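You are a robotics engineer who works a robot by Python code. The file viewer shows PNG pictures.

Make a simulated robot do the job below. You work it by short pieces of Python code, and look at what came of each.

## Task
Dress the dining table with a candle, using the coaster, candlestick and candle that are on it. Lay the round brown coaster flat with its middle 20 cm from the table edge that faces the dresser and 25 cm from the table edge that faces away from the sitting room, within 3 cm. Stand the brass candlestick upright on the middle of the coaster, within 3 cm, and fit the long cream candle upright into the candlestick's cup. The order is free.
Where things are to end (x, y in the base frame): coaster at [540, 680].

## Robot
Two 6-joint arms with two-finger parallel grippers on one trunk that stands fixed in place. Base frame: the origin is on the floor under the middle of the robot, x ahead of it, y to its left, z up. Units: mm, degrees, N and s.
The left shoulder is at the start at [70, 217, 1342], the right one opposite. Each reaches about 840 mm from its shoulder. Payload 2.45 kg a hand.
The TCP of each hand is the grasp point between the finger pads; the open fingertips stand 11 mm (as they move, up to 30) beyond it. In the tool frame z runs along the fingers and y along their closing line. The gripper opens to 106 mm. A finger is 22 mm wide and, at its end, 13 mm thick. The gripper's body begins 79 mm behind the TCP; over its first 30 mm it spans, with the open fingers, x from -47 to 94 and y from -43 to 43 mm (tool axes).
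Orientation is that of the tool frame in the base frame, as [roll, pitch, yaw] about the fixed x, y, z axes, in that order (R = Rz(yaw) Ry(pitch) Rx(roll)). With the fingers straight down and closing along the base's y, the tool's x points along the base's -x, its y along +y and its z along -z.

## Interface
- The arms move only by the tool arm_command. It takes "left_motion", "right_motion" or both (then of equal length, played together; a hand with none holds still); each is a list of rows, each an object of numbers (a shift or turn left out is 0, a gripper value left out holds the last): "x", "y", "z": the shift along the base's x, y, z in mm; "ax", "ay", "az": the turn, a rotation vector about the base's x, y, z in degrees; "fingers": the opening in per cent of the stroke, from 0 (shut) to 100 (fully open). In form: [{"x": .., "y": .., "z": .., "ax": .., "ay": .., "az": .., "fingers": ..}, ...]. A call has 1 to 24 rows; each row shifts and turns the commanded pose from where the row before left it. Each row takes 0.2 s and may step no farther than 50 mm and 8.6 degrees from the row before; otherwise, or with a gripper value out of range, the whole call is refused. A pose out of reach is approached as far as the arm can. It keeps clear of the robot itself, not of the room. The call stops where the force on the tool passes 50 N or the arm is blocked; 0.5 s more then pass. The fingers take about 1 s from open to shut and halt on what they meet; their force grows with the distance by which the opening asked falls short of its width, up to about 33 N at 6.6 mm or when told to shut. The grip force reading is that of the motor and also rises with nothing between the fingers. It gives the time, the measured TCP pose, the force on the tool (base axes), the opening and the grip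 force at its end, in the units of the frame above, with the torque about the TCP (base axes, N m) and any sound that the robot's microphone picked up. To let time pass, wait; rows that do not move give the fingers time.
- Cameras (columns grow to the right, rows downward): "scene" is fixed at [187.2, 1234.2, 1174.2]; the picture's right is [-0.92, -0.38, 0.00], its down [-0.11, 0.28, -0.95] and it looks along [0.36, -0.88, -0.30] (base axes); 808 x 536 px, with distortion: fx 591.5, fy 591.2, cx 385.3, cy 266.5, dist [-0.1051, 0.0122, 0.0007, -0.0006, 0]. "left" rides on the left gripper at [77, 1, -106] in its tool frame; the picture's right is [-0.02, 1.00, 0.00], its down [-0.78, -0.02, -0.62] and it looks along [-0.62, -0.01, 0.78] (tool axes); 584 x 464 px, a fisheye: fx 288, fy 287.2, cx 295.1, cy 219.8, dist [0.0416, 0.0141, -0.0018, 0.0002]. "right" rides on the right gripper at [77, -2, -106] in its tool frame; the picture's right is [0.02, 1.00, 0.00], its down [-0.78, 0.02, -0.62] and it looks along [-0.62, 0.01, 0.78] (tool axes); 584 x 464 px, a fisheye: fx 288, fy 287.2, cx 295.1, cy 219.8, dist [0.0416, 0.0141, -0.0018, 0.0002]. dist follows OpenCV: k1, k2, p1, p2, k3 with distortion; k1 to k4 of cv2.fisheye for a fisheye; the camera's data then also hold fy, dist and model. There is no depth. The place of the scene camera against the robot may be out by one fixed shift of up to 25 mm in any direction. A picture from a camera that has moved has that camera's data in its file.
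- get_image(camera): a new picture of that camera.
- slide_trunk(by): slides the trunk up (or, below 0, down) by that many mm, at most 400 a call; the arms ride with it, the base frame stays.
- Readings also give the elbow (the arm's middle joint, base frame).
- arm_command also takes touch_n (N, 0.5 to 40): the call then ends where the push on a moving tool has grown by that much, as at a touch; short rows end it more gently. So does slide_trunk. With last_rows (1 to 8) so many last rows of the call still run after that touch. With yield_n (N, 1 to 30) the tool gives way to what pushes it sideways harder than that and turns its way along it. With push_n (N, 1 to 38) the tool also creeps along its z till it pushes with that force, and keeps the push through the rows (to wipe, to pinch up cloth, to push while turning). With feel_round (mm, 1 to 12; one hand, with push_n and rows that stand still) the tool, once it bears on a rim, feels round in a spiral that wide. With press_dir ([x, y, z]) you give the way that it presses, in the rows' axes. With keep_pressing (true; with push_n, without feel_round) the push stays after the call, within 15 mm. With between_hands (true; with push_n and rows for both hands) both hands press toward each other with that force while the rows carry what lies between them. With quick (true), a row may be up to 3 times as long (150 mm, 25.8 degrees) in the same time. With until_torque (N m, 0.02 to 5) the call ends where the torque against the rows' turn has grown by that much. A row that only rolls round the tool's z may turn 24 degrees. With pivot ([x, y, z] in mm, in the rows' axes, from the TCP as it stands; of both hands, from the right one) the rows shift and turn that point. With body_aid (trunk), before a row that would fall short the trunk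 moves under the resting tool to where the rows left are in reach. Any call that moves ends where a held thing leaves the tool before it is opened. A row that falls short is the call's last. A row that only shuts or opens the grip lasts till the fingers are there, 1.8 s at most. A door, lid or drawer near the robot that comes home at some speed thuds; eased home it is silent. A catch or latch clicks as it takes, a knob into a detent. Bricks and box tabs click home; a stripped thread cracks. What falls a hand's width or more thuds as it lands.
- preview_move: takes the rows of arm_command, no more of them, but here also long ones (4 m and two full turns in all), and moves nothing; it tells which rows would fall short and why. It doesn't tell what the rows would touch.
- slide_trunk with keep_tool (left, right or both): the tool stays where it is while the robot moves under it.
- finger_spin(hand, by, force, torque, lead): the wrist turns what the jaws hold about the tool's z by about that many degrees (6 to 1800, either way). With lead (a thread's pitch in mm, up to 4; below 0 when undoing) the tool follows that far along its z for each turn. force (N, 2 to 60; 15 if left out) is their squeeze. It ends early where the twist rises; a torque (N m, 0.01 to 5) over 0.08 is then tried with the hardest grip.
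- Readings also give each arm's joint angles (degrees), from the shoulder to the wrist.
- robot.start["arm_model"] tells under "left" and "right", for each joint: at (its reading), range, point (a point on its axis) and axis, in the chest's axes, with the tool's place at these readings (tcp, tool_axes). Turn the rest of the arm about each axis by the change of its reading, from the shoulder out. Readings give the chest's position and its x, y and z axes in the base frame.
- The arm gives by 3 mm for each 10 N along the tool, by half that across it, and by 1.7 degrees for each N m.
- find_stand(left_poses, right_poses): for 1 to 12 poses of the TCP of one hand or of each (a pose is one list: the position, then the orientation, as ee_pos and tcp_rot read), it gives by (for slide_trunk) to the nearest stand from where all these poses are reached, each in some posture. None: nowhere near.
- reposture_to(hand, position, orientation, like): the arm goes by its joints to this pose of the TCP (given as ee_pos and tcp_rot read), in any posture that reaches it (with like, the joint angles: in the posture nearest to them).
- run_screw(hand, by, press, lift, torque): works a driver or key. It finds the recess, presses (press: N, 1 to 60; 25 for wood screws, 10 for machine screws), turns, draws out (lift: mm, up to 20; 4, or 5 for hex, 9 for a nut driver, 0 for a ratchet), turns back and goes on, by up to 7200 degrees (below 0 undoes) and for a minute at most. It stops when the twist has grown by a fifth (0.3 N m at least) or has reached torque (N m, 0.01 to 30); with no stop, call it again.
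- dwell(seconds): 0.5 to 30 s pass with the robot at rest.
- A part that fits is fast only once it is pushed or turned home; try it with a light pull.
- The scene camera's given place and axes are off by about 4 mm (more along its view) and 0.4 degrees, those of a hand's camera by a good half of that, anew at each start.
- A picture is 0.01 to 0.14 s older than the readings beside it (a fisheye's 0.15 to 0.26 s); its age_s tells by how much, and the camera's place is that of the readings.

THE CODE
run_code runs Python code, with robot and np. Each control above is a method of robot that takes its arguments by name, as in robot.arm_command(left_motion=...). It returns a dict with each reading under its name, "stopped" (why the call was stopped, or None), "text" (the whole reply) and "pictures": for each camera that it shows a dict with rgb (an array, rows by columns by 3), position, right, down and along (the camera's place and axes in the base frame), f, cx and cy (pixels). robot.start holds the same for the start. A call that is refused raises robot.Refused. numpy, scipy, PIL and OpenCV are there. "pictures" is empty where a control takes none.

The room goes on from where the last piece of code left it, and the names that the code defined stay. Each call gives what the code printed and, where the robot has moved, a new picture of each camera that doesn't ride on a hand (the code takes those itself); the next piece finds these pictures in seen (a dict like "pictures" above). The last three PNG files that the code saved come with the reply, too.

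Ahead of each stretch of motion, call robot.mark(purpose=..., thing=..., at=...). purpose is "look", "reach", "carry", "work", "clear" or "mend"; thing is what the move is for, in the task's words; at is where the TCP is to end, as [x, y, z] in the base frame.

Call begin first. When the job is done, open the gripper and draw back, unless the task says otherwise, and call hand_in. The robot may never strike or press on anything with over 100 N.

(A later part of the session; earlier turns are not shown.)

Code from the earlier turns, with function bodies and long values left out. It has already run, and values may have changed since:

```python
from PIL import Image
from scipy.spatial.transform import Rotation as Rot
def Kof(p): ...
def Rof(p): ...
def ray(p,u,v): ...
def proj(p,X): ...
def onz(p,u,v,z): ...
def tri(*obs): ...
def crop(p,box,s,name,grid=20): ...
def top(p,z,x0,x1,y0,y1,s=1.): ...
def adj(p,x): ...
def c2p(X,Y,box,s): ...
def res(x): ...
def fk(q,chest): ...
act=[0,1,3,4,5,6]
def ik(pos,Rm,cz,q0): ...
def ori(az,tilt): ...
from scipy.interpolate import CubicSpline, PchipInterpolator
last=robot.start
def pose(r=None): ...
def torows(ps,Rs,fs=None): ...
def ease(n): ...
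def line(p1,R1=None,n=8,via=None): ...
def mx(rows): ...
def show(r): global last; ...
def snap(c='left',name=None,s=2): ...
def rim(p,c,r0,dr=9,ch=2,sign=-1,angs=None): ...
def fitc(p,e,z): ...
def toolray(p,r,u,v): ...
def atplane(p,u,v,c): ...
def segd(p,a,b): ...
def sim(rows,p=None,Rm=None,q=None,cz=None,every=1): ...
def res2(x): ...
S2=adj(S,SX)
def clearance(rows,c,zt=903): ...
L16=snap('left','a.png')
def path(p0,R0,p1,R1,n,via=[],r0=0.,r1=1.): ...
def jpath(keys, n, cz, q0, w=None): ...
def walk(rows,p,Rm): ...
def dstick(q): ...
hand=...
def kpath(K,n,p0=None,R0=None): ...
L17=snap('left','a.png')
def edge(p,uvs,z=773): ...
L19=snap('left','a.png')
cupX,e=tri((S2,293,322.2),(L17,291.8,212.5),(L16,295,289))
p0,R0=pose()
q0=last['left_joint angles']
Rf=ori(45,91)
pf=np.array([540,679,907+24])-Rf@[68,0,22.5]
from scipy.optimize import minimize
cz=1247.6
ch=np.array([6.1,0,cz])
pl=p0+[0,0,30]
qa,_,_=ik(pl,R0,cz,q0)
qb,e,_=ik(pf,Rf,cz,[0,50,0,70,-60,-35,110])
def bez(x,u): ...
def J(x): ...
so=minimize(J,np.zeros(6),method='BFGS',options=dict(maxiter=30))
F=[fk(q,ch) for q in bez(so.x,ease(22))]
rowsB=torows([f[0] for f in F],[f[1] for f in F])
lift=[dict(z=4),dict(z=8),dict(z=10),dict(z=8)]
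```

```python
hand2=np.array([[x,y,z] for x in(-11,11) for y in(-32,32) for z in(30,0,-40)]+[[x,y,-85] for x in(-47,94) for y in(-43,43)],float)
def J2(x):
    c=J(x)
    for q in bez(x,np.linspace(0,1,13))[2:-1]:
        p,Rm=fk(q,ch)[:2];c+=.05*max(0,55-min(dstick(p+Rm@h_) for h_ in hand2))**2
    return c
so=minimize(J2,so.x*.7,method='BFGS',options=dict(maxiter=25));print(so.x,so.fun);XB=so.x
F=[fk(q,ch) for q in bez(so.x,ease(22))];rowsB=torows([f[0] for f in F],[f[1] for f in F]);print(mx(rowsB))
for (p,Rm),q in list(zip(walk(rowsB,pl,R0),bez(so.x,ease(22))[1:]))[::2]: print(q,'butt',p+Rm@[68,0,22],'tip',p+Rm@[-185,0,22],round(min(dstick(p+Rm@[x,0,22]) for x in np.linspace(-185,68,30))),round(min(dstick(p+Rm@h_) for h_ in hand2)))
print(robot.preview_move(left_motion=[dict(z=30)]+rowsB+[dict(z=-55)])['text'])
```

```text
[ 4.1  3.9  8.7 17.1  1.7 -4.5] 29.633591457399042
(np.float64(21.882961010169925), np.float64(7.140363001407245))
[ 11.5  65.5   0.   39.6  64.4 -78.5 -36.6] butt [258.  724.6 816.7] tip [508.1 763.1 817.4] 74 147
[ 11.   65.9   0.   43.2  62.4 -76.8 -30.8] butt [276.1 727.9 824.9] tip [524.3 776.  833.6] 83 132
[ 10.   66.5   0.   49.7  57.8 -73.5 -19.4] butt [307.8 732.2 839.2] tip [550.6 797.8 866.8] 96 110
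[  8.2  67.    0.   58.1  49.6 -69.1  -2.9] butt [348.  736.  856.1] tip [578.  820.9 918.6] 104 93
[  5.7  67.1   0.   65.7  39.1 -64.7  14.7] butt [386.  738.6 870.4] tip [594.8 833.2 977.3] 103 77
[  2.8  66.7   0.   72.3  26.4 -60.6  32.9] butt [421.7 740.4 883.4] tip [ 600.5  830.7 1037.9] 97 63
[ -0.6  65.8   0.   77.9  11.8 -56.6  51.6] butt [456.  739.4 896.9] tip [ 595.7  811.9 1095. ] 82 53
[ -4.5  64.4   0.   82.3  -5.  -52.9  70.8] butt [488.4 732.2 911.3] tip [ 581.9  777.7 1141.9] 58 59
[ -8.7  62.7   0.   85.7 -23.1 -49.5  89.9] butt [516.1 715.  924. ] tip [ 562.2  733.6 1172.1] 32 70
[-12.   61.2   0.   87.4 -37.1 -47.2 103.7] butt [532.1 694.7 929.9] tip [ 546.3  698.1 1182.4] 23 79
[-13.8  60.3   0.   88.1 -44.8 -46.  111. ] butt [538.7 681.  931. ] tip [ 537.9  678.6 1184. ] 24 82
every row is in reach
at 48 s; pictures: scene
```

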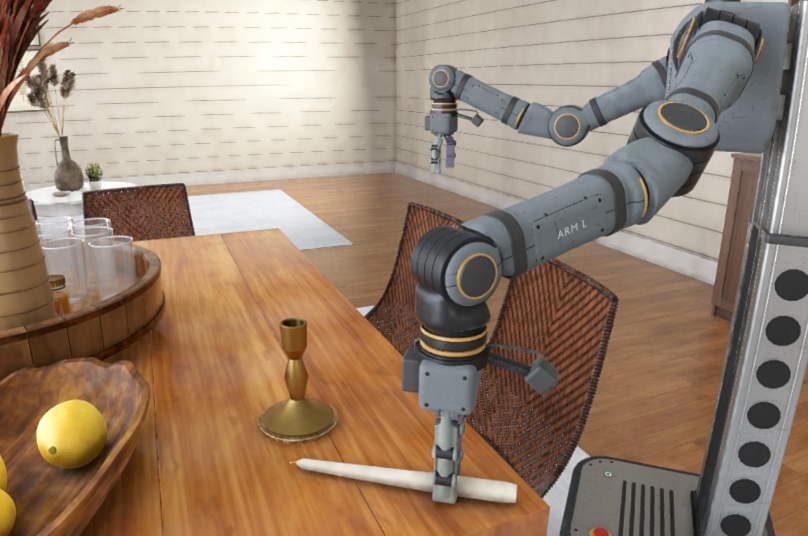

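```python
robot.mark(purpose='carry',thing='long cream candle',at=[float(v) for v in pf-[0,0,50]])
show(robot.arm_command(left_motion=lift))
L20=snap('left');S20=snap('scene')
def cmask(p): 
    a=p['rgb'][25:150,255:330].astype(float);return a[...,2]/(a[...,0]+1)>.62
m1,m2=cmask(L19),cmask(L20);iou=(m1&m2).sum()/(m1|m2).sum();print('iou',iou)
if not last['stopped'] and iou>.93 and last['left_grip_force']>18:
    show(robot.arm_command(left_motion=rowsB))
L21=snap('left','a.png');r21=last;S21=snap('scene');crop(S21,(240,60,380,350),4,'b.png');crop(L21,(240,0,340,80),10,'c.png',10)
```

```text
time: 49.1
left_ee_pos: [321.1, 734.9, 835.9]
left_tcp_rot: [179.4, -0.2, -171.7]
left_wrist_force: [-0.5, 0.2, -1.0]
left_torque: [0.0, 0.03, 0.03]
left_width: 19.8
left_grip_force: 22.1
left_joint angles: [8.4, 66.3, 0.0, 41.1, 67.2, -77.9, -36.4]
left_elbow: [118.1, 489.0, 1129.5]
right_ee_pos: [638.3, -217.0, 982.2]
left joints allow a turn about the tool's z of: [130.0, -210.0]
trunk travel left (down, up): [-715.0, 225.0]
chest position: [3.6, 3.0, 1245.8]
chest axes: [[1.0, 0.0, -0.0028], [0.0, 1.0, -0.0018], [0.0028, 0.0018, 1.0]]
stopped None
iou 0.9826530612244898
time: 54.1
left_ee_pos: [522.8, 662.0, 997.7]
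left_tcp_rot: [-8.2, 89.0, 36.5]
left_wrist_force: [0.2, 0.8, -0.4]
left_torque: [0.0, 0.02, -0.01]
left_width: 19.8
left_grip_force: 22.4
left_joint angles: [-15.5, 60.9, 0.0, 88.8, -46.5, -46.4, 113.9]
left_elbow: [58.7, 476.6, 1093.9]
right_ee_pos: [638.6, -216.9, 982.1]
left joints allow a turn about the tool's z of: [280.0, -60.0]
trunk travel left (down, up): [-715.0, 225.0]
chest position: [4.0, 2.6, 1245.8]
chest axes: [[1.0, 0.0, -0.0032], [0.0, 1.0, -0.0015], [0.0032, 0.0015, 1.0]]
stopped None
at 54 s; pictures: scene, a.png, b.png, c.png
```

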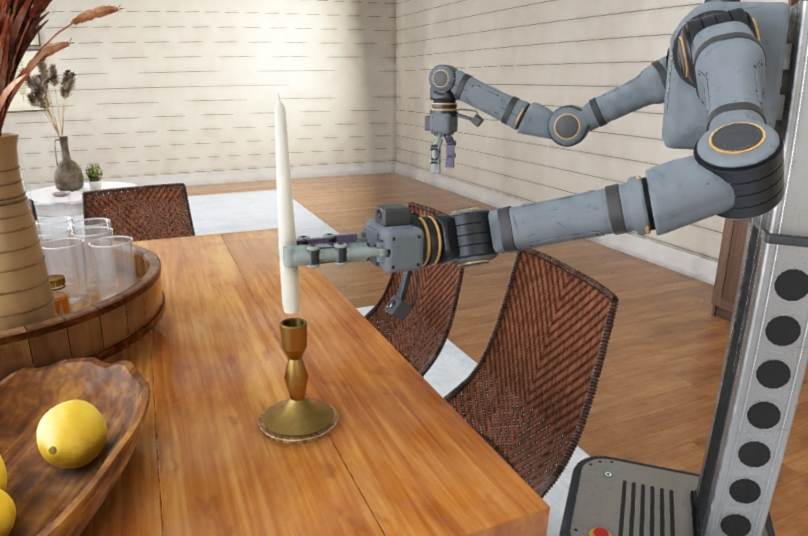

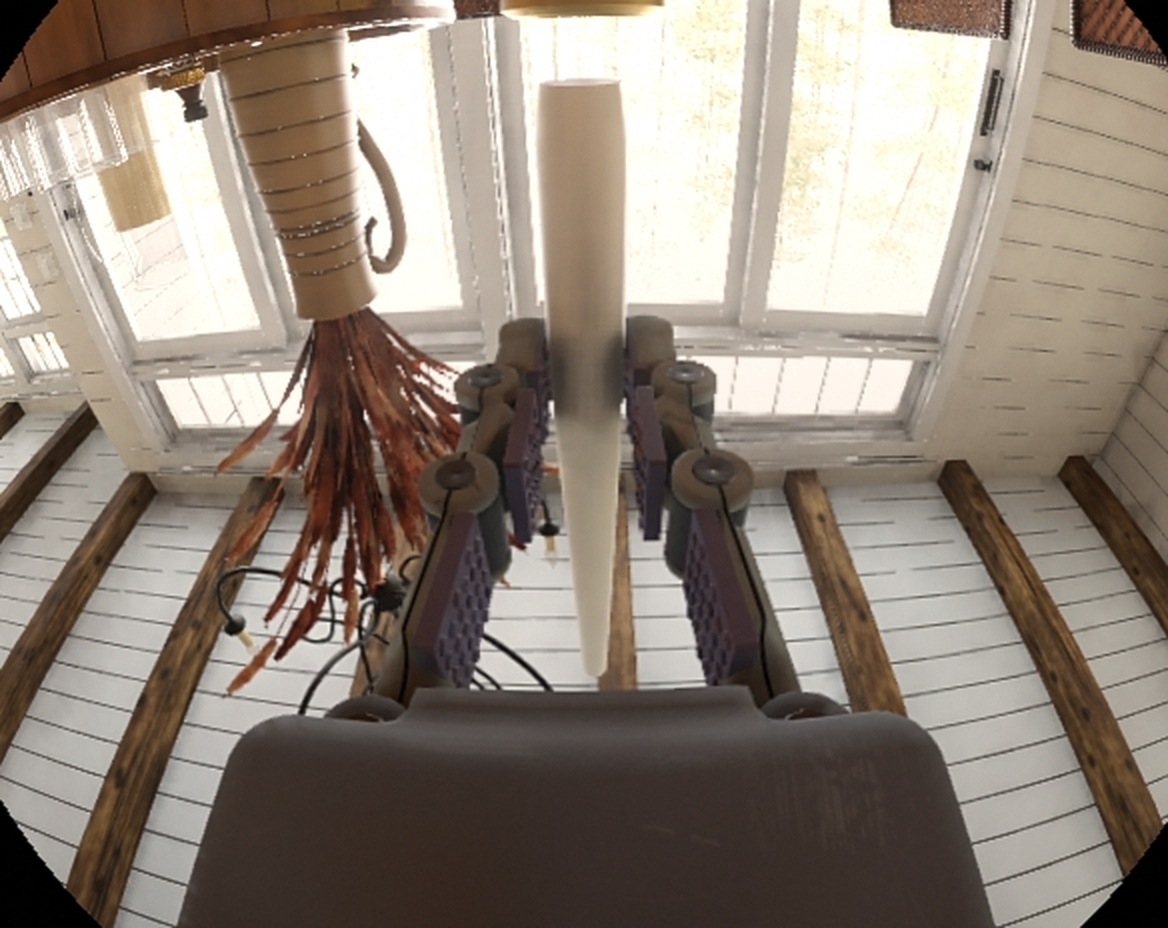

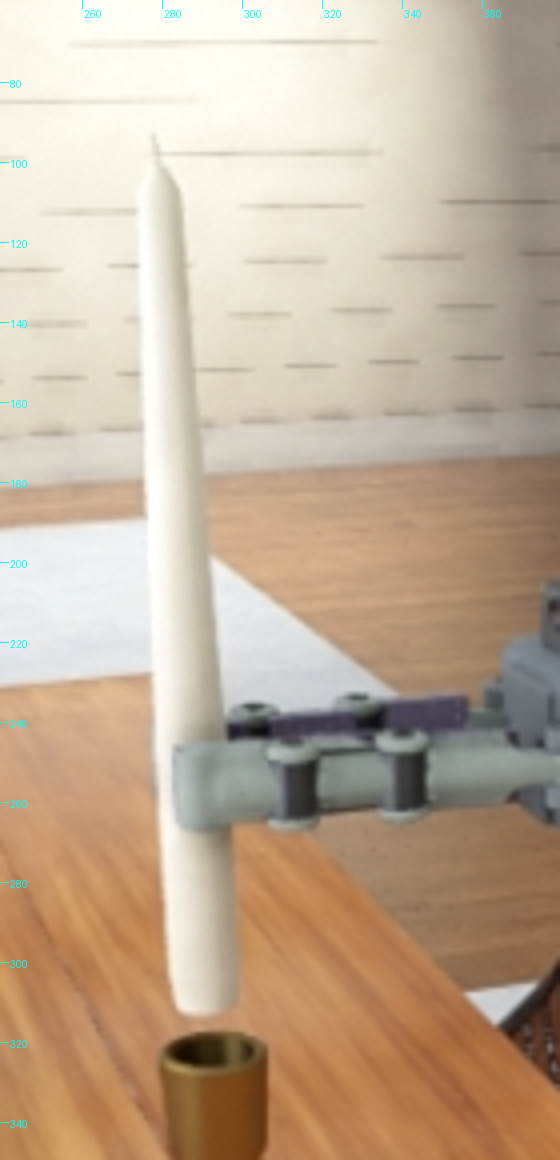

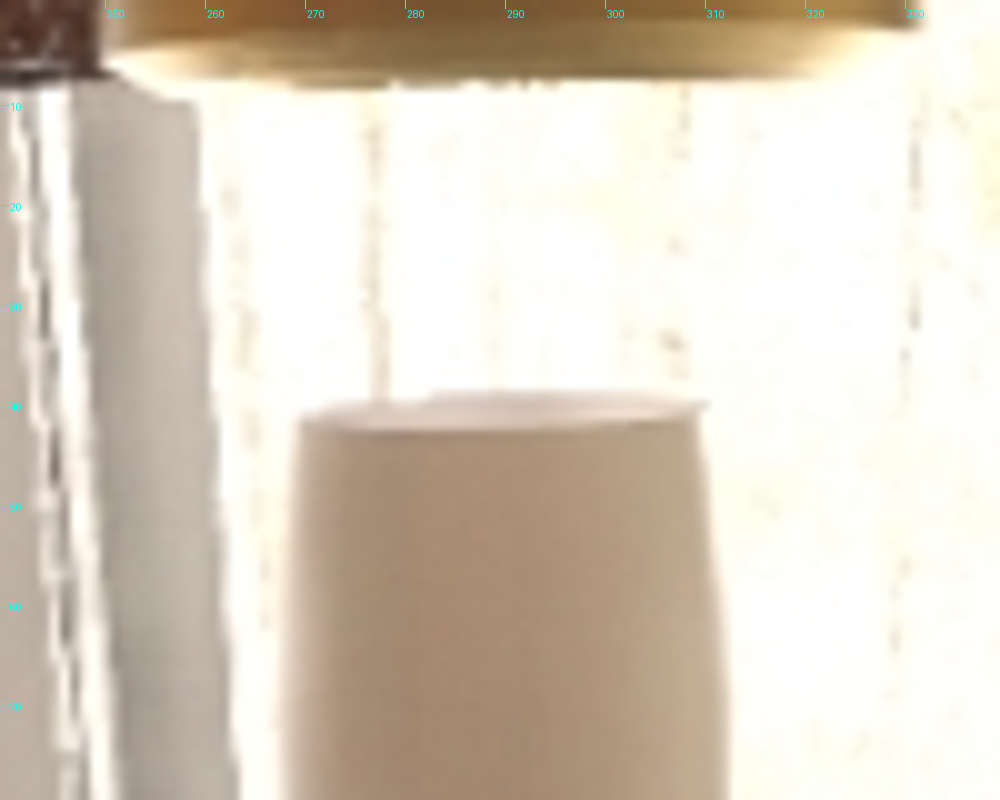

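```python
crop(S21,(270,285,320,350),16,'a.png',5)
def edges(p,v,u0,u1,chn=2):
    a=p['rgb'][v-1:v+2,u0:u1,chn].astype(float).mean(0);x=np.arange(0,len(a)-1,.05);g=np.gradient(CubicSpline(np.arange(len(a)),a)(x))
    return sorted([u0+x[np.argmax(g)],u0+x[np.argmin(g)]])
for v in (275,290,300,306): 
    e=edges(S21,v,274,306);print(v,e,atplane(S2,np.mean(e),v,[540,678,0]))
for v in (324,330,338):
    e=edges(S21,v,274,312,0);print(v,e,atplane(S2,np.mean(e),v,[540,678,0]))
Bt,e1=tri((S2,290.7,310.3),(L21,289.5,40.4));Ct,e2=tri((S2,293,322.2),(L21,290.5,4));Tt,e3=tri((S2,278.8,101.5),(L21,297.5,339))
print(Bt,e1,Ct,e2,Tt,e3);p0,R0=pose();print('cup-butt in tool',R0.T@(Ct-Bt),'lean',np.degrees((Tt-Bt)[:2]/(Tt-Bt)[2]),'butt in tool',R0.T@(Bt-p0))
```

```text
275 [np.float64(279.8), np.float64(292.35)] [544.7 681.  968.9]
290 [np.float64(280.7), np.float64(293.5)] [544.4 680.8 950.3]
300 [np.float64(281.55), np.float64(293.55)] [544.5 680.9 937.8]
306 [np.float64(282.5), np.float64(294.35)] [544.  680.5 930.1]
324 [np.float64(282.65), np.float64(306.5)] [538.8 677.2 906.6]
330 [np.float64(279.6), np.float64(306.45)] [540.6 678.4 898.9]
338 [np.float64(280.8), np.float64(306.45)] [540.5 678.3 888.3]
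[541.4 680.1 926.5] [1.5, 1.5] [539.6 679.5 911.2] [1.4, 1.4] [ 542.  679. 1167.] [2.7, 2.7]
cup-butt in tool [15.2  0.9 -1.9] lean [ 0.1 -0.3] butt in tool [71.7 -0.  24.7]
at 54 s; pictures: a.png
```

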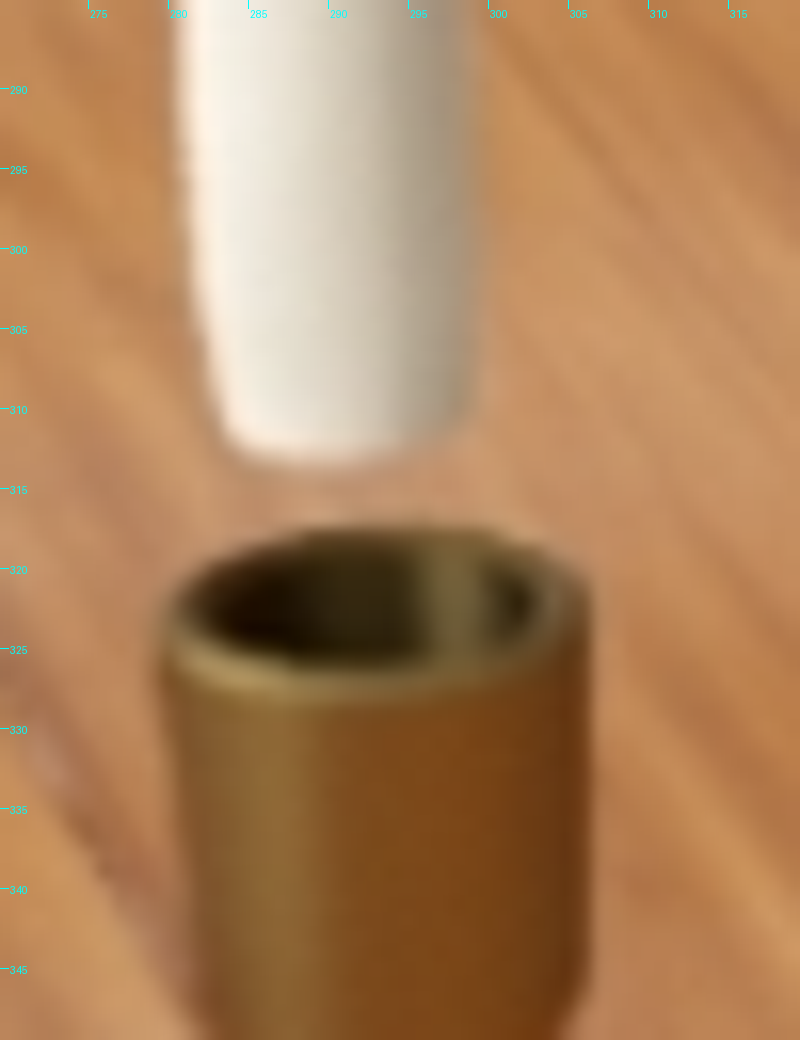

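```python
robot.mark(purpose='carry',thing='long cream candle',at=[521.,661.5,955.])
show(robot.arm_command(left_motion=[dict(x=-.9,y=-.3,z=-7),dict(x=-.6,y=-.2,z=-5.5)]))
L22=snap('left');r22=last;S22=snap('scene');crop(S22,(270,285,320,350),16,'a.png',5);crop(L22,(240,0,340,80),10,'c.png',10)
```

```text
time: 55.0
left_ee_pos: [521.3, 661.8, 986.0]
left_tcp_rot: [-6.5, 89.1, 38.3]
left_wrist_force: [0.0, 0.9, -1.1]
left_torque: [-0.02, -0.02, 0.03]
left_width: 19.8
left_grip_force: 21.6
left_joint angles: [-14.4, 58.1, 0.0, 87.2, -49.4, -45.1, 114.1]
left_elbow: [58.9, 467.1, 1082.4]
right_ee_pos: [638.5, -216.9, 982.2]
left joints allow a turn about the tool's z of: [280.0, -60.0]
trunk travel left (down, up): [-715.0, 225.0]
chest position: [3.9, 2.6, 1245.8]
chest axes: [[1.0, 0.0, -0.0031], [0.0, 1.0, -0.0015], [0.0031, 0.0015, 1.0]]
stopped None
at 55 s; pictures: scene, a.png, c.png
```

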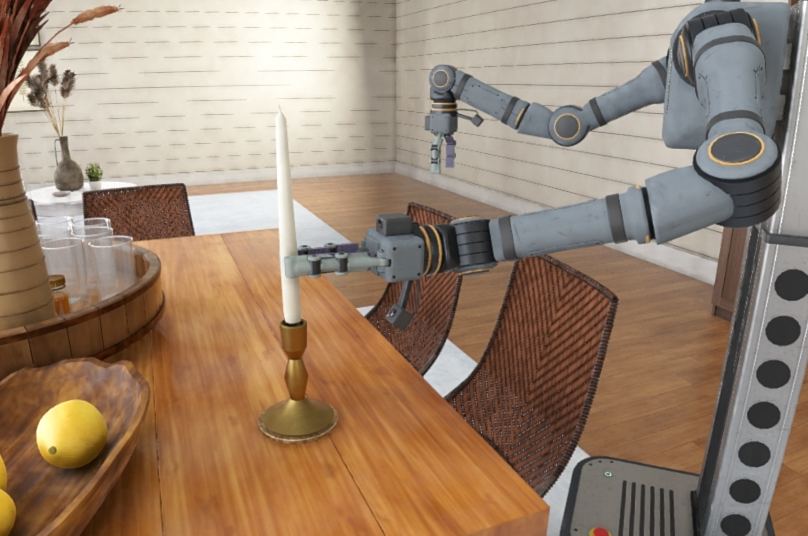

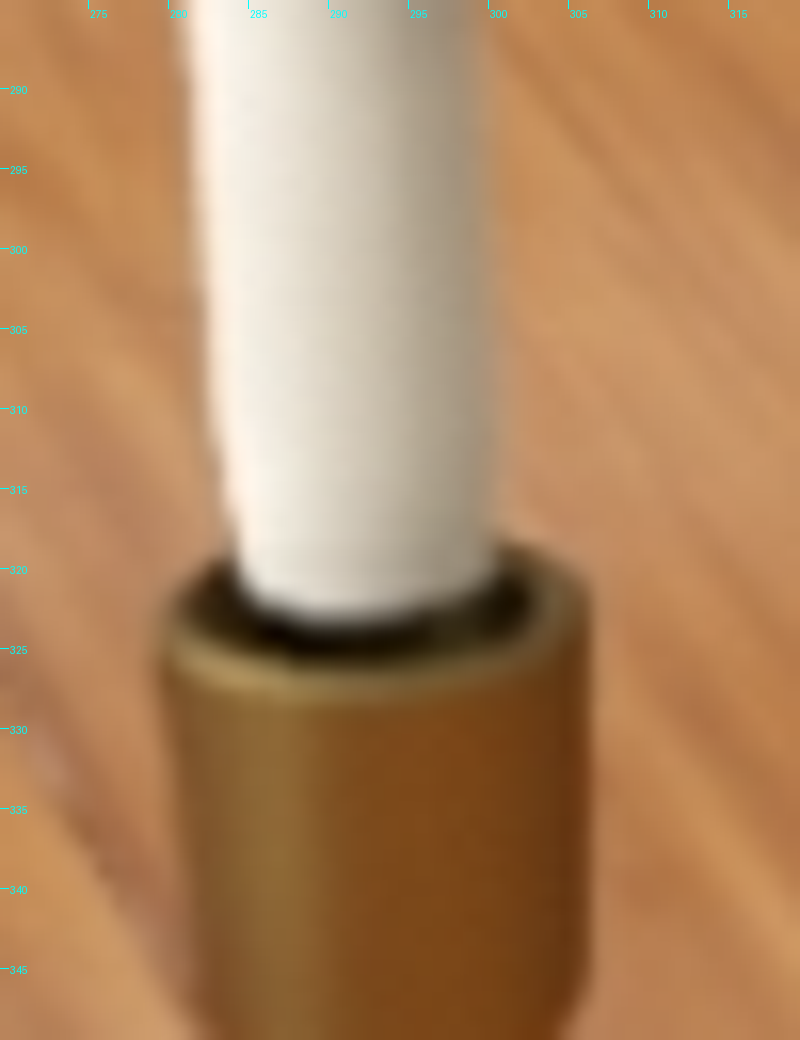

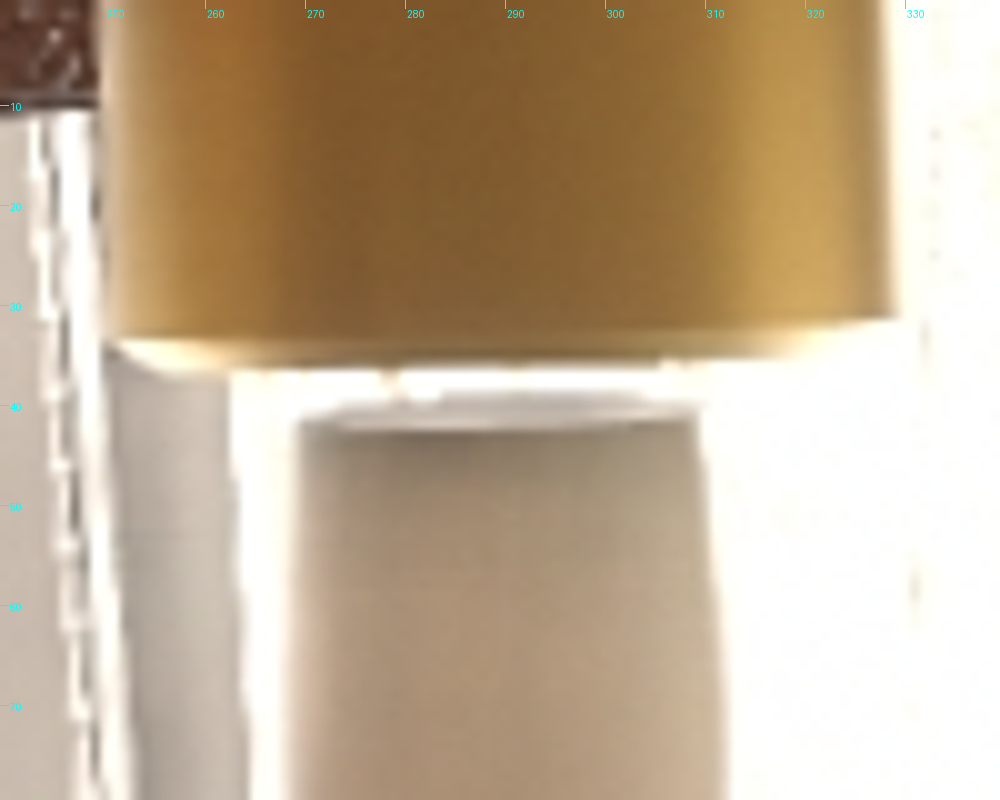

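```python
robot.mark(purpose='work',thing='long cream candle',at=[521.,661.5,955.])
show(robot.arm_command(left_motion=[dict(x=-.3,y=-.2,z=-3)]+[dict(z=-3)]*5+[dict(z=-2)]*11,touch_n=6))
L23=snap('left','b.png');r23=last;S23=snap('scene');crop(S23,(240,260,380,460),5,'a.png',10)
```

```text
time: 58.6
left_ee_pos: [519.8, 659.6, 954.5]
left_tcp_rot: [0.9, 88.3, 45.6]
left_wrist_force: [1.0, 0.2, 2.5]
left_torque: [0.04, -0.07, 0.01]
left_width: 19.8
left_grip_force: 21.4
left_joint angles: [-11.0, 51.2, 0.0, 81.8, -59.1, -41.6, 116.9]
left_elbow: [64.5, 449.2, 1050.3]
right_ee_pos: [638.4, -217.1, 982.3]
left joints allow a turn about the tool's z of: [280.0, -50.0]
trunk travel left (down, up): [-714.0, 226.0]
chest position: [3.8, 1.5, 1246.9]
chest axes: [[1.0, 0.0, -0.0027], [0.0, 1.0, -0.0009], [0.0027, 0.0009, 1.0]]
stopped in row 16 (left hand): the force on the tool changed by as much as was asked; the commanded pose now lies on the row's line, as far along as the tool got
stopped stopped in row 16 (left hand): the force on the tool changed by as much as was asked; the commanded pose now lies on the row's line, as far along as the tool got
at 59 s; pictures: scene, b.png, a.png
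```

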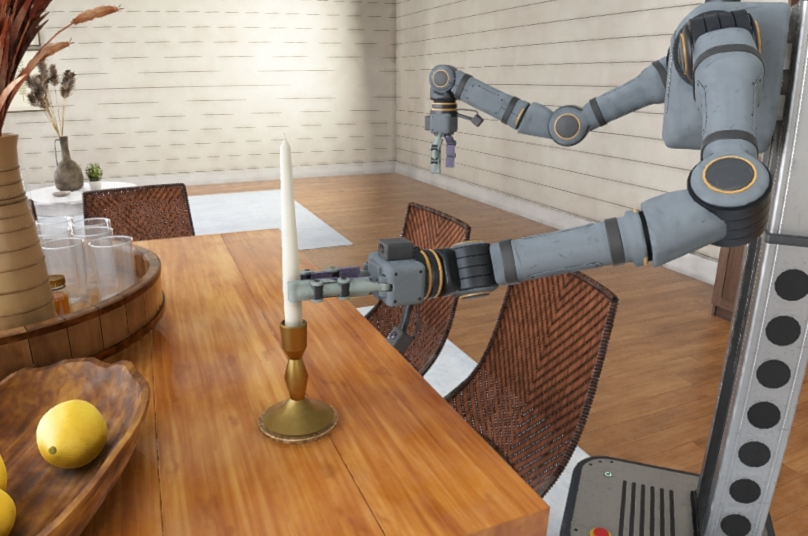

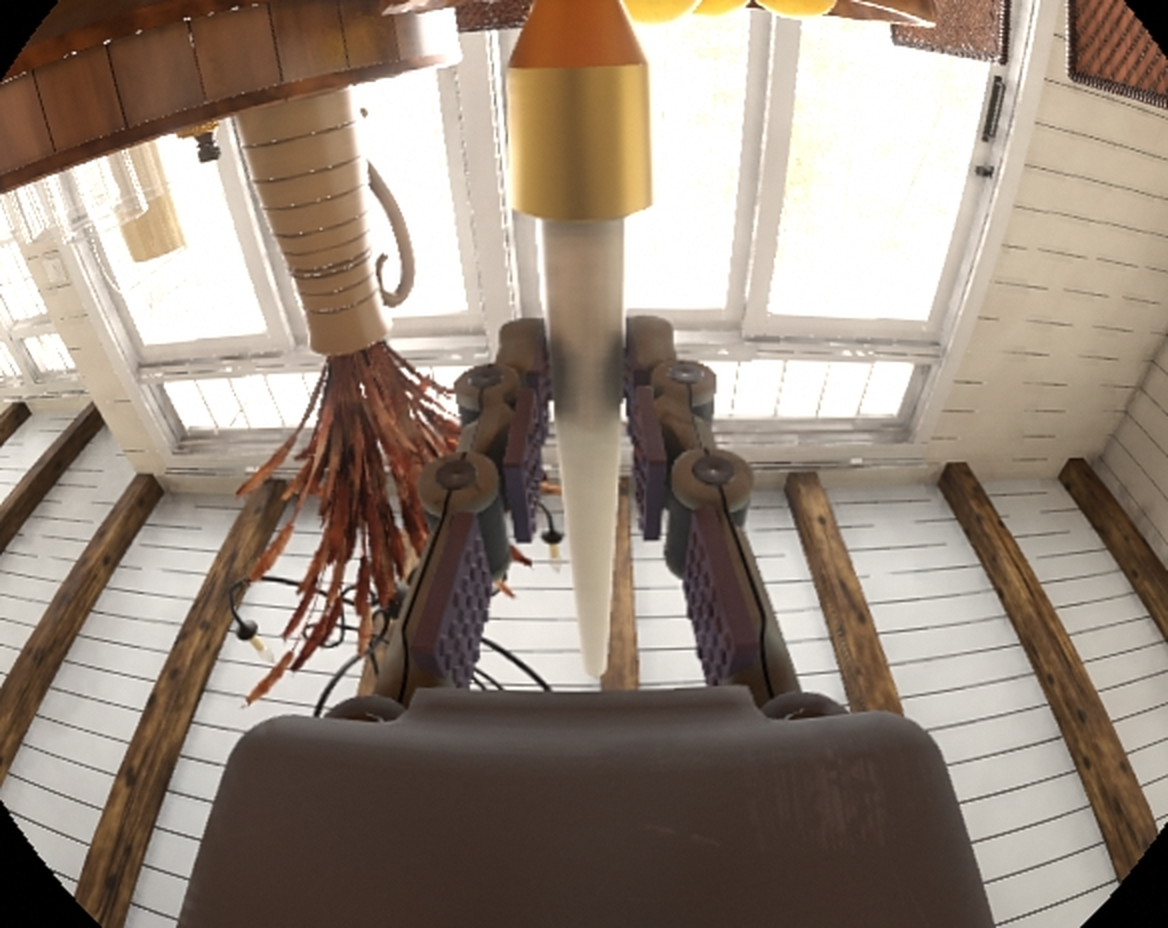

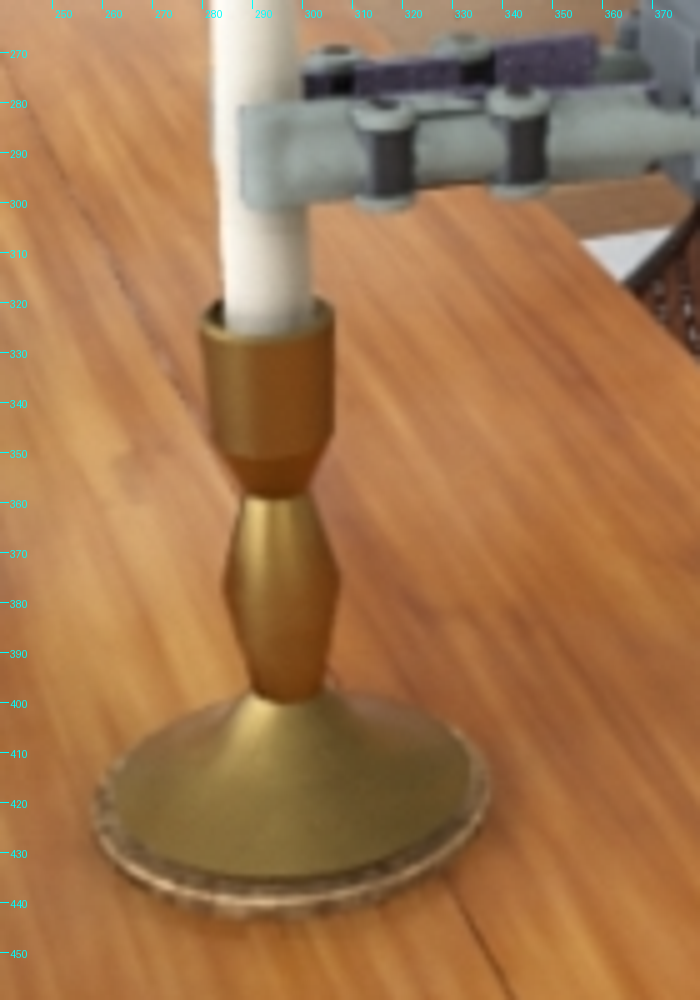

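```python
def cuprow(p):
    a=p['rgb'][20:50,280:300,1].astype(float).mean(1);x=np.arange(0,29,.02);g=np.gradient(CubicSpline(np.arange(30),a)(x));return 20+x[np.argmax(g)]
show(robot.arm_command(left_motion=[dict(z=-.8)]*8,touch_n=10))
L24=snap('left','b.png');r24=last;S24=snap('scene');print(cuprow(L23),cuprow(L24))
a=crop(S23,(265,120,325,340),5,'a.png',10);b_=crop(S24,(265,120,325,340),5,'a.png',10)
im=Image.new('RGB',(600,1100));im.paste(a,(0,0));im.paste(b_,(300,0));im.save('a.png')
```

```text
time: 60.4
left_ee_pos: [520.0, 659.1, 954.3]
left_tcp_rot: [-0.9, 88.4, 43.8]
left_wrist_force: [0.0, 0.2, 11.2]
left_torque: [0.21, -0.12, 0.05]
left_width: 19.8
left_grip_force: 21.5
left_joint angles: [-10.5, 50.7, 0.0, 81.2, -59.6, -41.2, 116.9]
left_elbow: [65.9, 449.4, 1050.7]
right_ee_pos: [637.2, -217.9, 982.1]
left joints allow a turn about the tool's z of: [280.0, -50.0]
trunk travel left (down, up): [-714.0, 226.0]
chest position: [2.4, -0.8, 1247.0]
chest axes: [[1.0, 0.0, -0.0016], [0.0, 1.0, 0.0002], [0.0016, -0.0002, 1.0]]
stopped None
33.28 32.6
at 60 s; pictures: scene, b.png, a.png
```

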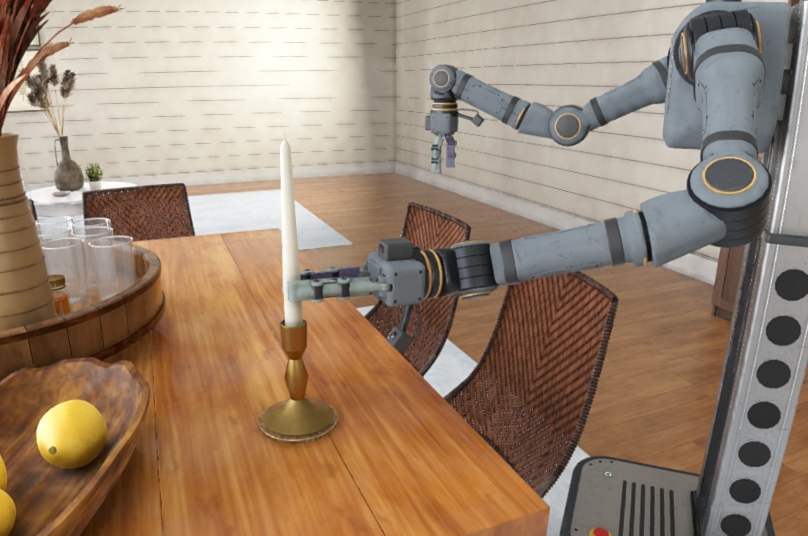

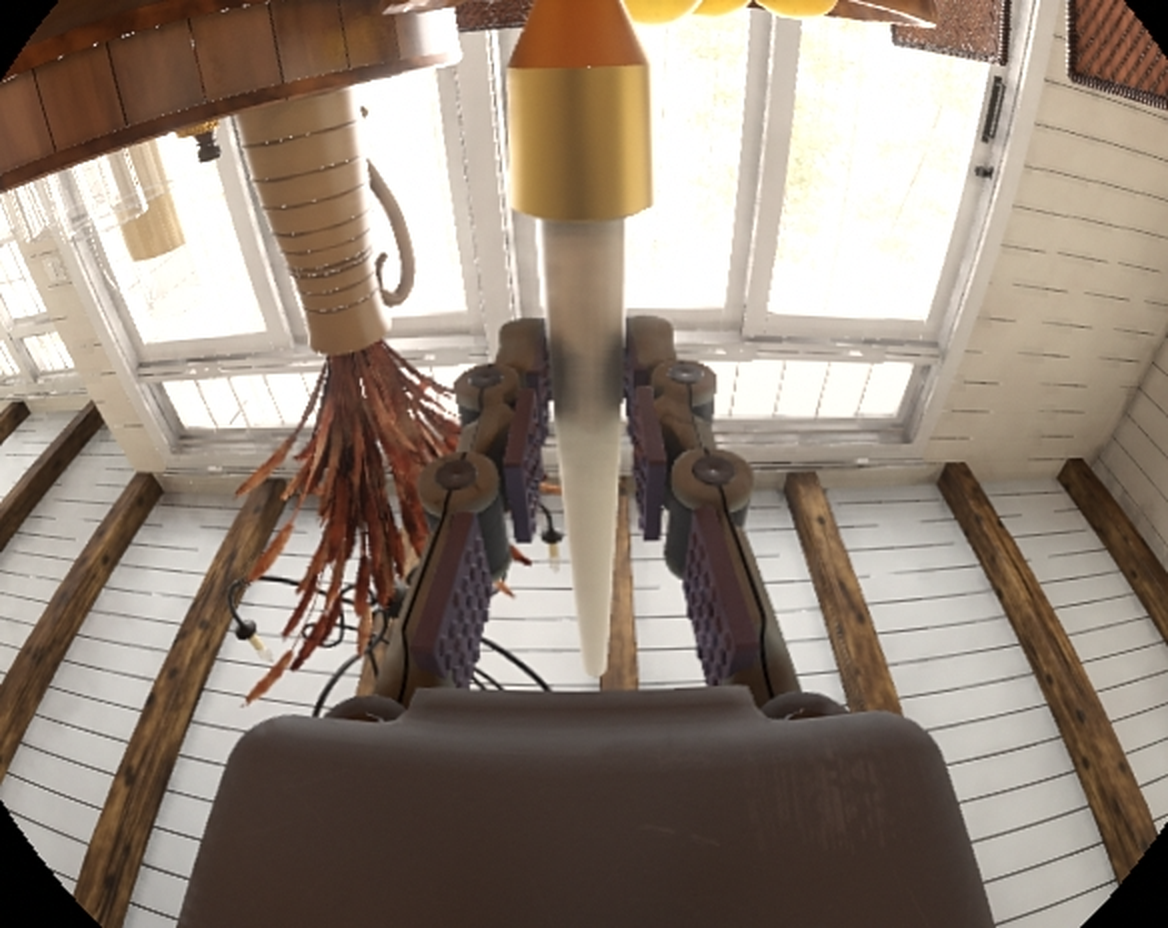

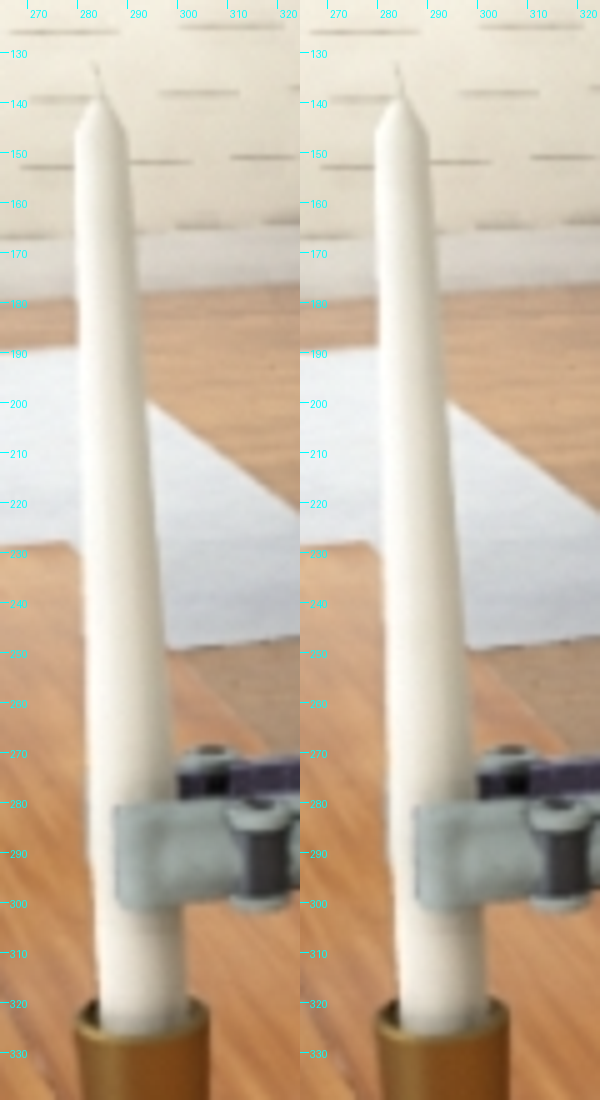

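```python
show(robot.arm_command(left_motion=[dict(z=-2)]*4,touch_n=13))
L25=snap('left');r25=last;S25=snap('scene');print(cuprow(L24),cuprow(L25))
a=crop(L24,(240,0,340,130),6,'a.png',10);b_=crop(L25,(240,0,340,130),6,'a.png',10)
im=Image.new('RGB',(1200,780));im.paste(a,(0,0));im.paste(b_,(600,0));im.save('a.png')
```

```text
time: 62.0
left_ee_pos: [521.0, 660.9, 955.1]
left_tcp_rot: [1.8, 88.1, 46.4]
left_wrist_force: [0.1, -1.1, 6.3]
left_torque: [0.08, -0.12, -0.03]
left_width: 19.8
left_grip_force: 21.4
left_joint angles: [-10.1, 50.4, 0.0, 80.9, -60.4, -41.1, 117.2]
left_elbow: [70.0, 445.6, 1049.9]
right_ee_pos: [637.4, -217.2, 982.4]
left joints allow a turn about the tool's z of: [280.0, -50.0]
trunk travel left (down, up): [-715.0, 225.0]
chest position: [2.6, 0.7, 1247.4]
chest axes: [[1.0, -0.0002, -0.0022], [0.0002, 1.0, -0.0002], [0.0022, 0.0002, 1.0]]
stopped in row 4 (left hand): the force on the tool changed by as much as was asked; the commanded pose now lies on the row's line, as far along as the tool got
stopped stopped in row 4 (left hand): the force on the tool changed by as much as was asked; the commanded pose now lies on the row's line, as far along as the tool got
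32.6 35.4
at 62 s; pictures: scene, a.png
```

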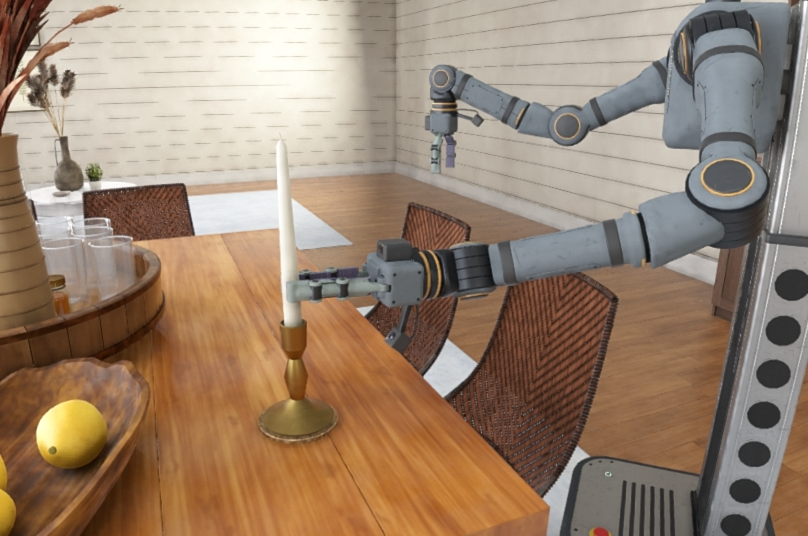

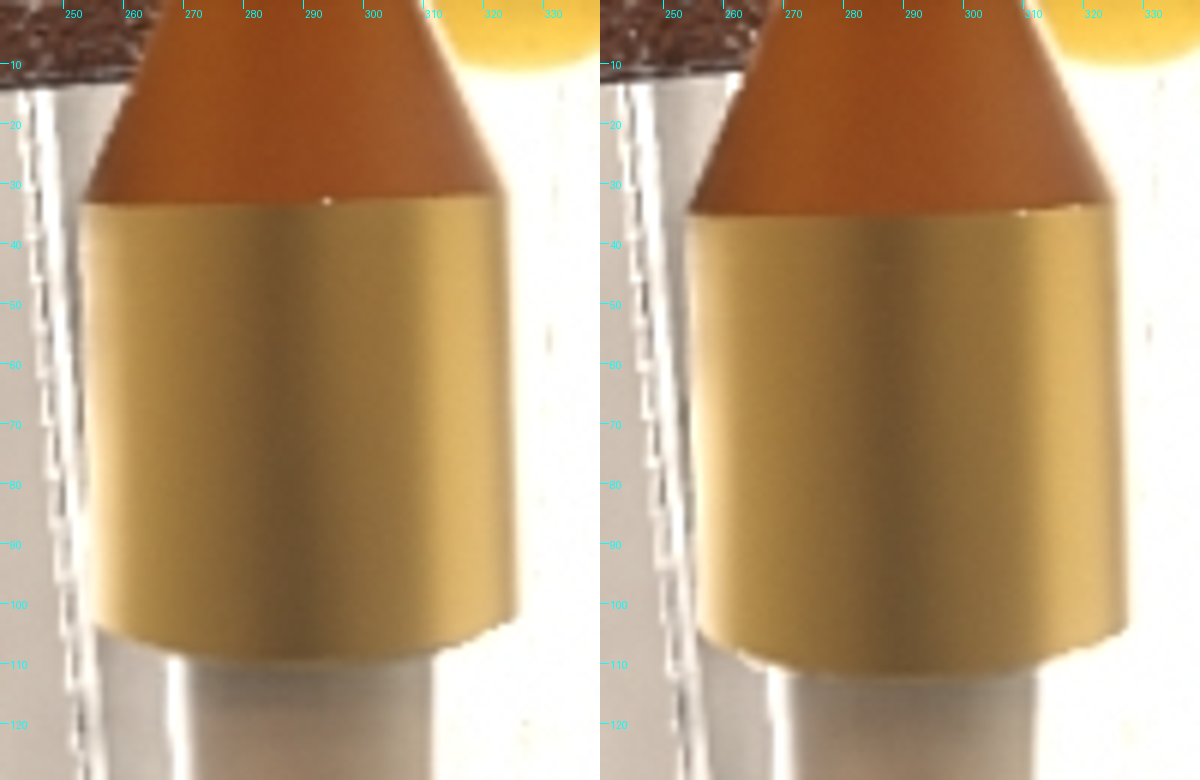

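```python
show(robot.arm_command(left_motion=[dict(z=2.5),dict(z=2.5),dict(z=1.5),{},{},{}]))
L26=snap('left');r26=last;S26=snap('scene');print(cuprow(L25),cuprow(L26))
im=Image.new('RGB',(1080,1320))
for i,s_ in enumerate((S24,S25,S26)): im.paste(crop(s_,(252,120,342,450),4,'a.png',10),(360*i,0))
im.save('a.png')
```

```text
time: 63.2
left_ee_pos: [519.4, 660.7, 958.2]
left_tcp_rot: [-3.5, 89.2, 41.4]
left_wrist_force: [0.9, 0.5, -1.2]
left_mean force: [0.77, 0.76, -0.6]
left_torque: [0.02, 0.01, -0.03]
left_width: 19.8
left_grip_force: 21.7
left_joint angles: [-11.7, 52.3, 0.0, 82.8, -56.5, -41.9, 115.6]
left_elbow: [64.4, 450.9, 1057.7]
right_ee_pos: [637.9, -216.3, 981.4]
left joints allow a turn about the tool's z of: [280.0, -50.0]
trunk travel left (down, up): [-715.0, 225.0]
chest position: [4.0, 1.9, 1246.2]
chest axes: [[1.0, 0.0, -0.0033], [0.0, 1.0, -0.0015], [0.0033, 0.0015, 1.0]]
stopped None
35.4 28.48
at 63 s; pictures: scene, a.png
```

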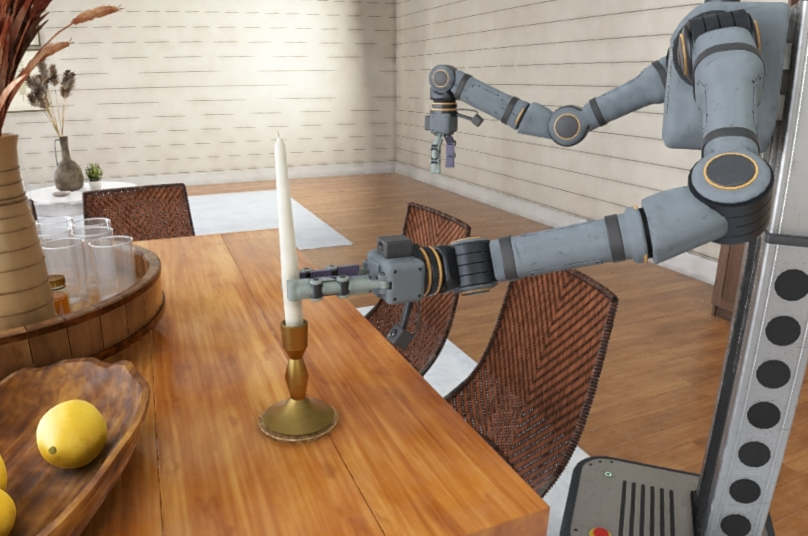

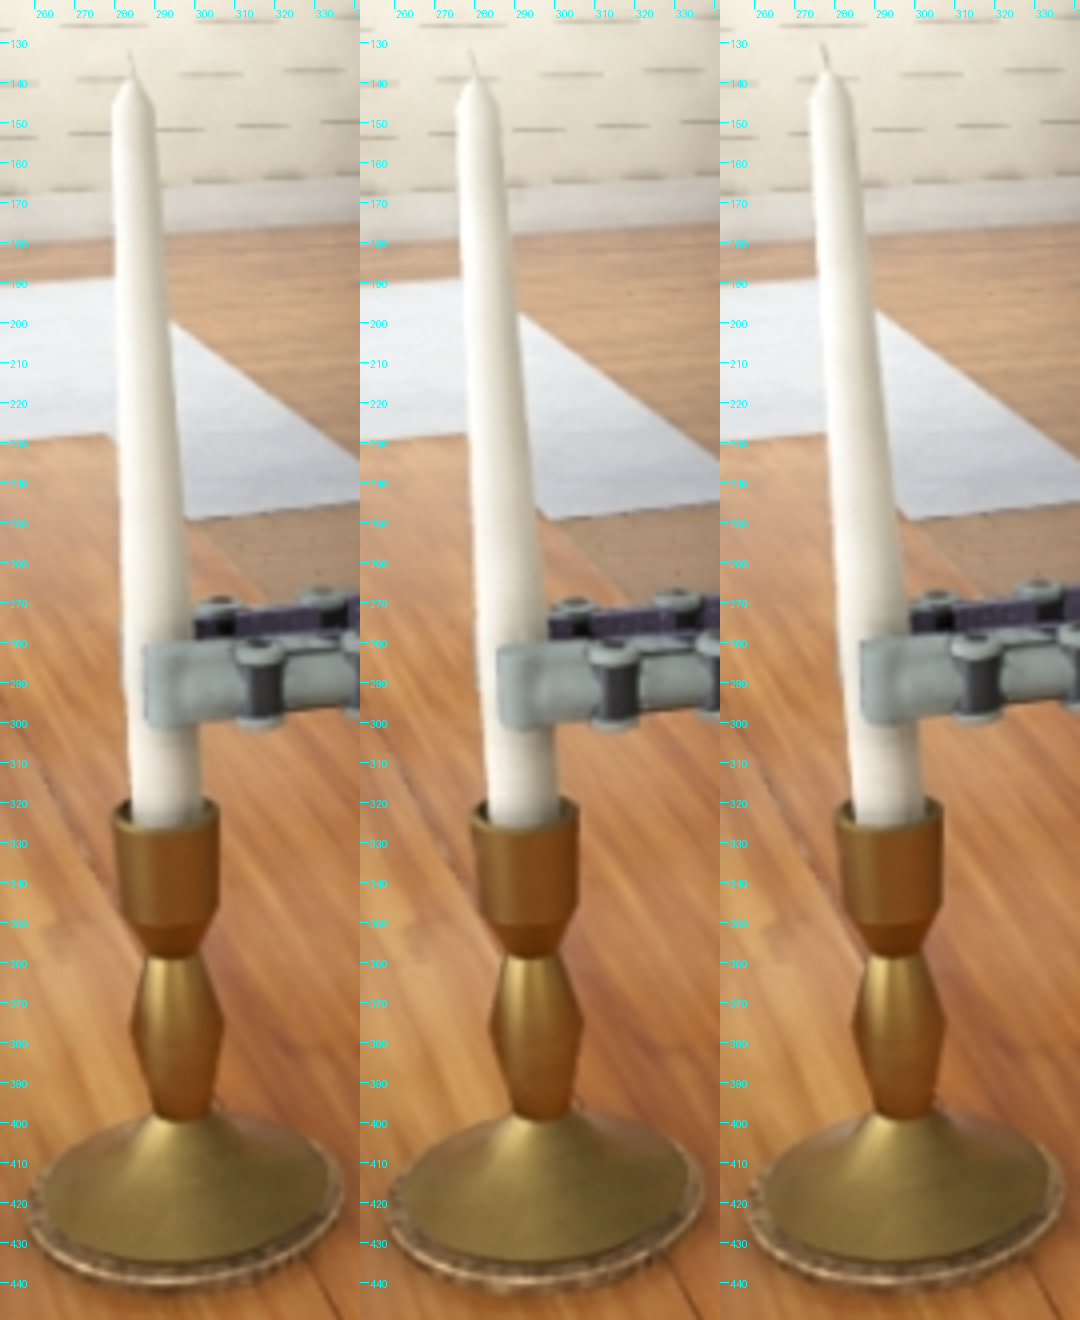

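```python
c0=[540,678,0];A_=atplane(S2,293.6,322,c0);B_=atplane(S2,278.2,137,c0);print(A_,B_,np.degrees(np.linalg.norm((B_-A_)[:2])/(B_-A_)[2]))
Tt,e3=tri((S2,278.2,137),(L26,297.5,337));Bt,e1=tri((S2,293.3,320),(L26,291.5,103));print(Tt,Bt,np.degrees((Tt-Bt)[:2]/(Tt-Bt)[2]))
print(onz(S2,298.2,416.3,780.5))
crop(L26,(230,0,360,360),3,'a.png')
```

```text
[539.6 677.8 909.2] [ 545.9  681.7 1127.8] 1.9286501416512056
[ 542.5  681.9 1129.4] [538.3 679.9 914.2] [1.1 0.5]
[539.2 679.7 780.5]
at 63 s; pictures: a.png
```

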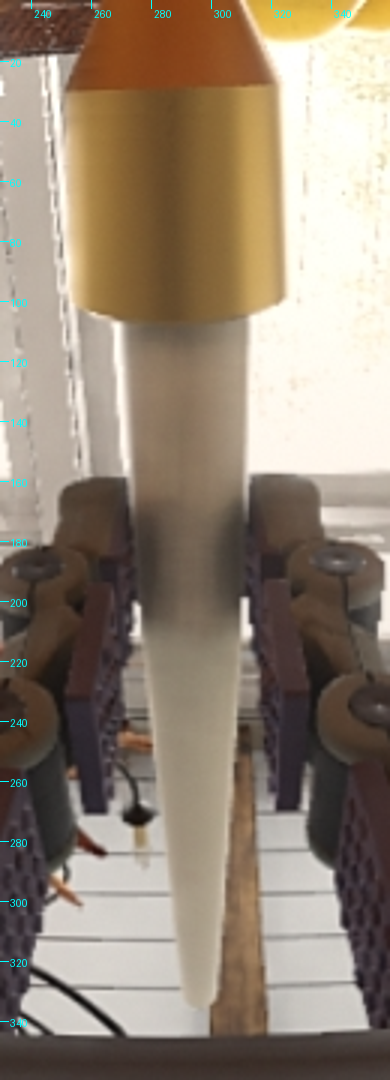

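```python
robot.mark(purpose='work',thing='long cream candle',at=[518.5,659.7,954.])
show(robot.arm_command(left_motion=[dict(ax=.53,ay=-.53,z=-.8)]*2+[dict(z=-1)]*5,pivot=[17,17,-55],touch_n=4))
L27=snap('left');r27=last;S27=snap('scene');print(cuprow(L27))
im=Image.new('RGB',(720,1320))
for i,s_ in enumerate((S24,S27)): im.paste(crop(s_,(252,120,342,450),4,'a.png',10),(360*i,0))
im.save('a.png')
p0,R0=pose();hz=R0[:,2].copy();hz[2]=0
for dd,dz in ((90,0),(110,-10),(80,-15)):
    print(dd,dz);sim([dict(x=-dd*hz[0]/2,y=-dd*hz[1]/2,z=dz/2)]*2)
```

```text
time: 65.3
left_ee_pos: [518.9, 660.9, 953.9]
left_tcp_rot: [-6.2, 87.6, 38.5]
left_wrist_force: [0.4, -0.2, 0.7]
left_torque: [-0.02, -0.04, 0.01]
left_width: 19.8
left_grip_force: 21.6
left_joint angles: [-10.9, 50.6, 0.0, 81.3, -61.3, -41.7, 118.7]
left_elbow: [61.8, 445.8, 1049.7]
right_ee_pos: [637.9, -216.4, 981.3]
left joints allow a turn about the tool's z of: [290.0, -50.0]
trunk travel left (down, up): [-714.0, 226.0]
chest position: [3.6, 1.4, 1246.2]
chest axes: [[1.0, 0.0, -0.003], [0.0, 1.0, -0.0012], [0.003, 0.0012, 1.0]]
stopped in row 7 (left hand): the force on the tool changed by as much as was asked; the commanded pose now lies on the row's line, as far along as the tool got
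stopped stopped in row 7 (left hand): the force on the tool changed by as much as was asked; the commanded pose now lies on the row's line, as far along as the tool got
35.5
90 0
0 [486.9 629.3 953.9] [-21.5  55.3   0.   91.9 -56.4 -50.8 119.2] 0.0 elb [  36.   461.2 1073.1] chair 233
1 [455.  597.6 953.9] [-31.5  59.9   0.  101.2 -54.1 -60.4 121.6] 0.0 elb [  17.6  474.  1098.9] chair 212
110 -10
0 [479.8 622.2 948.9] [-23.1  54.9   0.   93.2 -57.2 -52.1 119.7] 0.0 elb [  30.7  460.1 1072.8] chair 227
1 [440.8 583.6 943.9] [-33.8  57.8   0.  103.1 -56.7 -62.  121.8] 0.0 elb [   7.   468.5 1093.6] chair 194
80 -15
0 [490.5 632.8 946.4] [-19.3  52.9   0.   89.4 -58.8 -48.7 119.3] 0.0 elb [  39.   454.  1062.6] chair 228
1 [462.1 604.7 938.9] [-27.   54.2   0.   96.5 -58.7 -55.3 120.7] 0.0 elb [  17.7  457.9 1073.2] chair 207
at 65 s; pictures: scene, a.png
```

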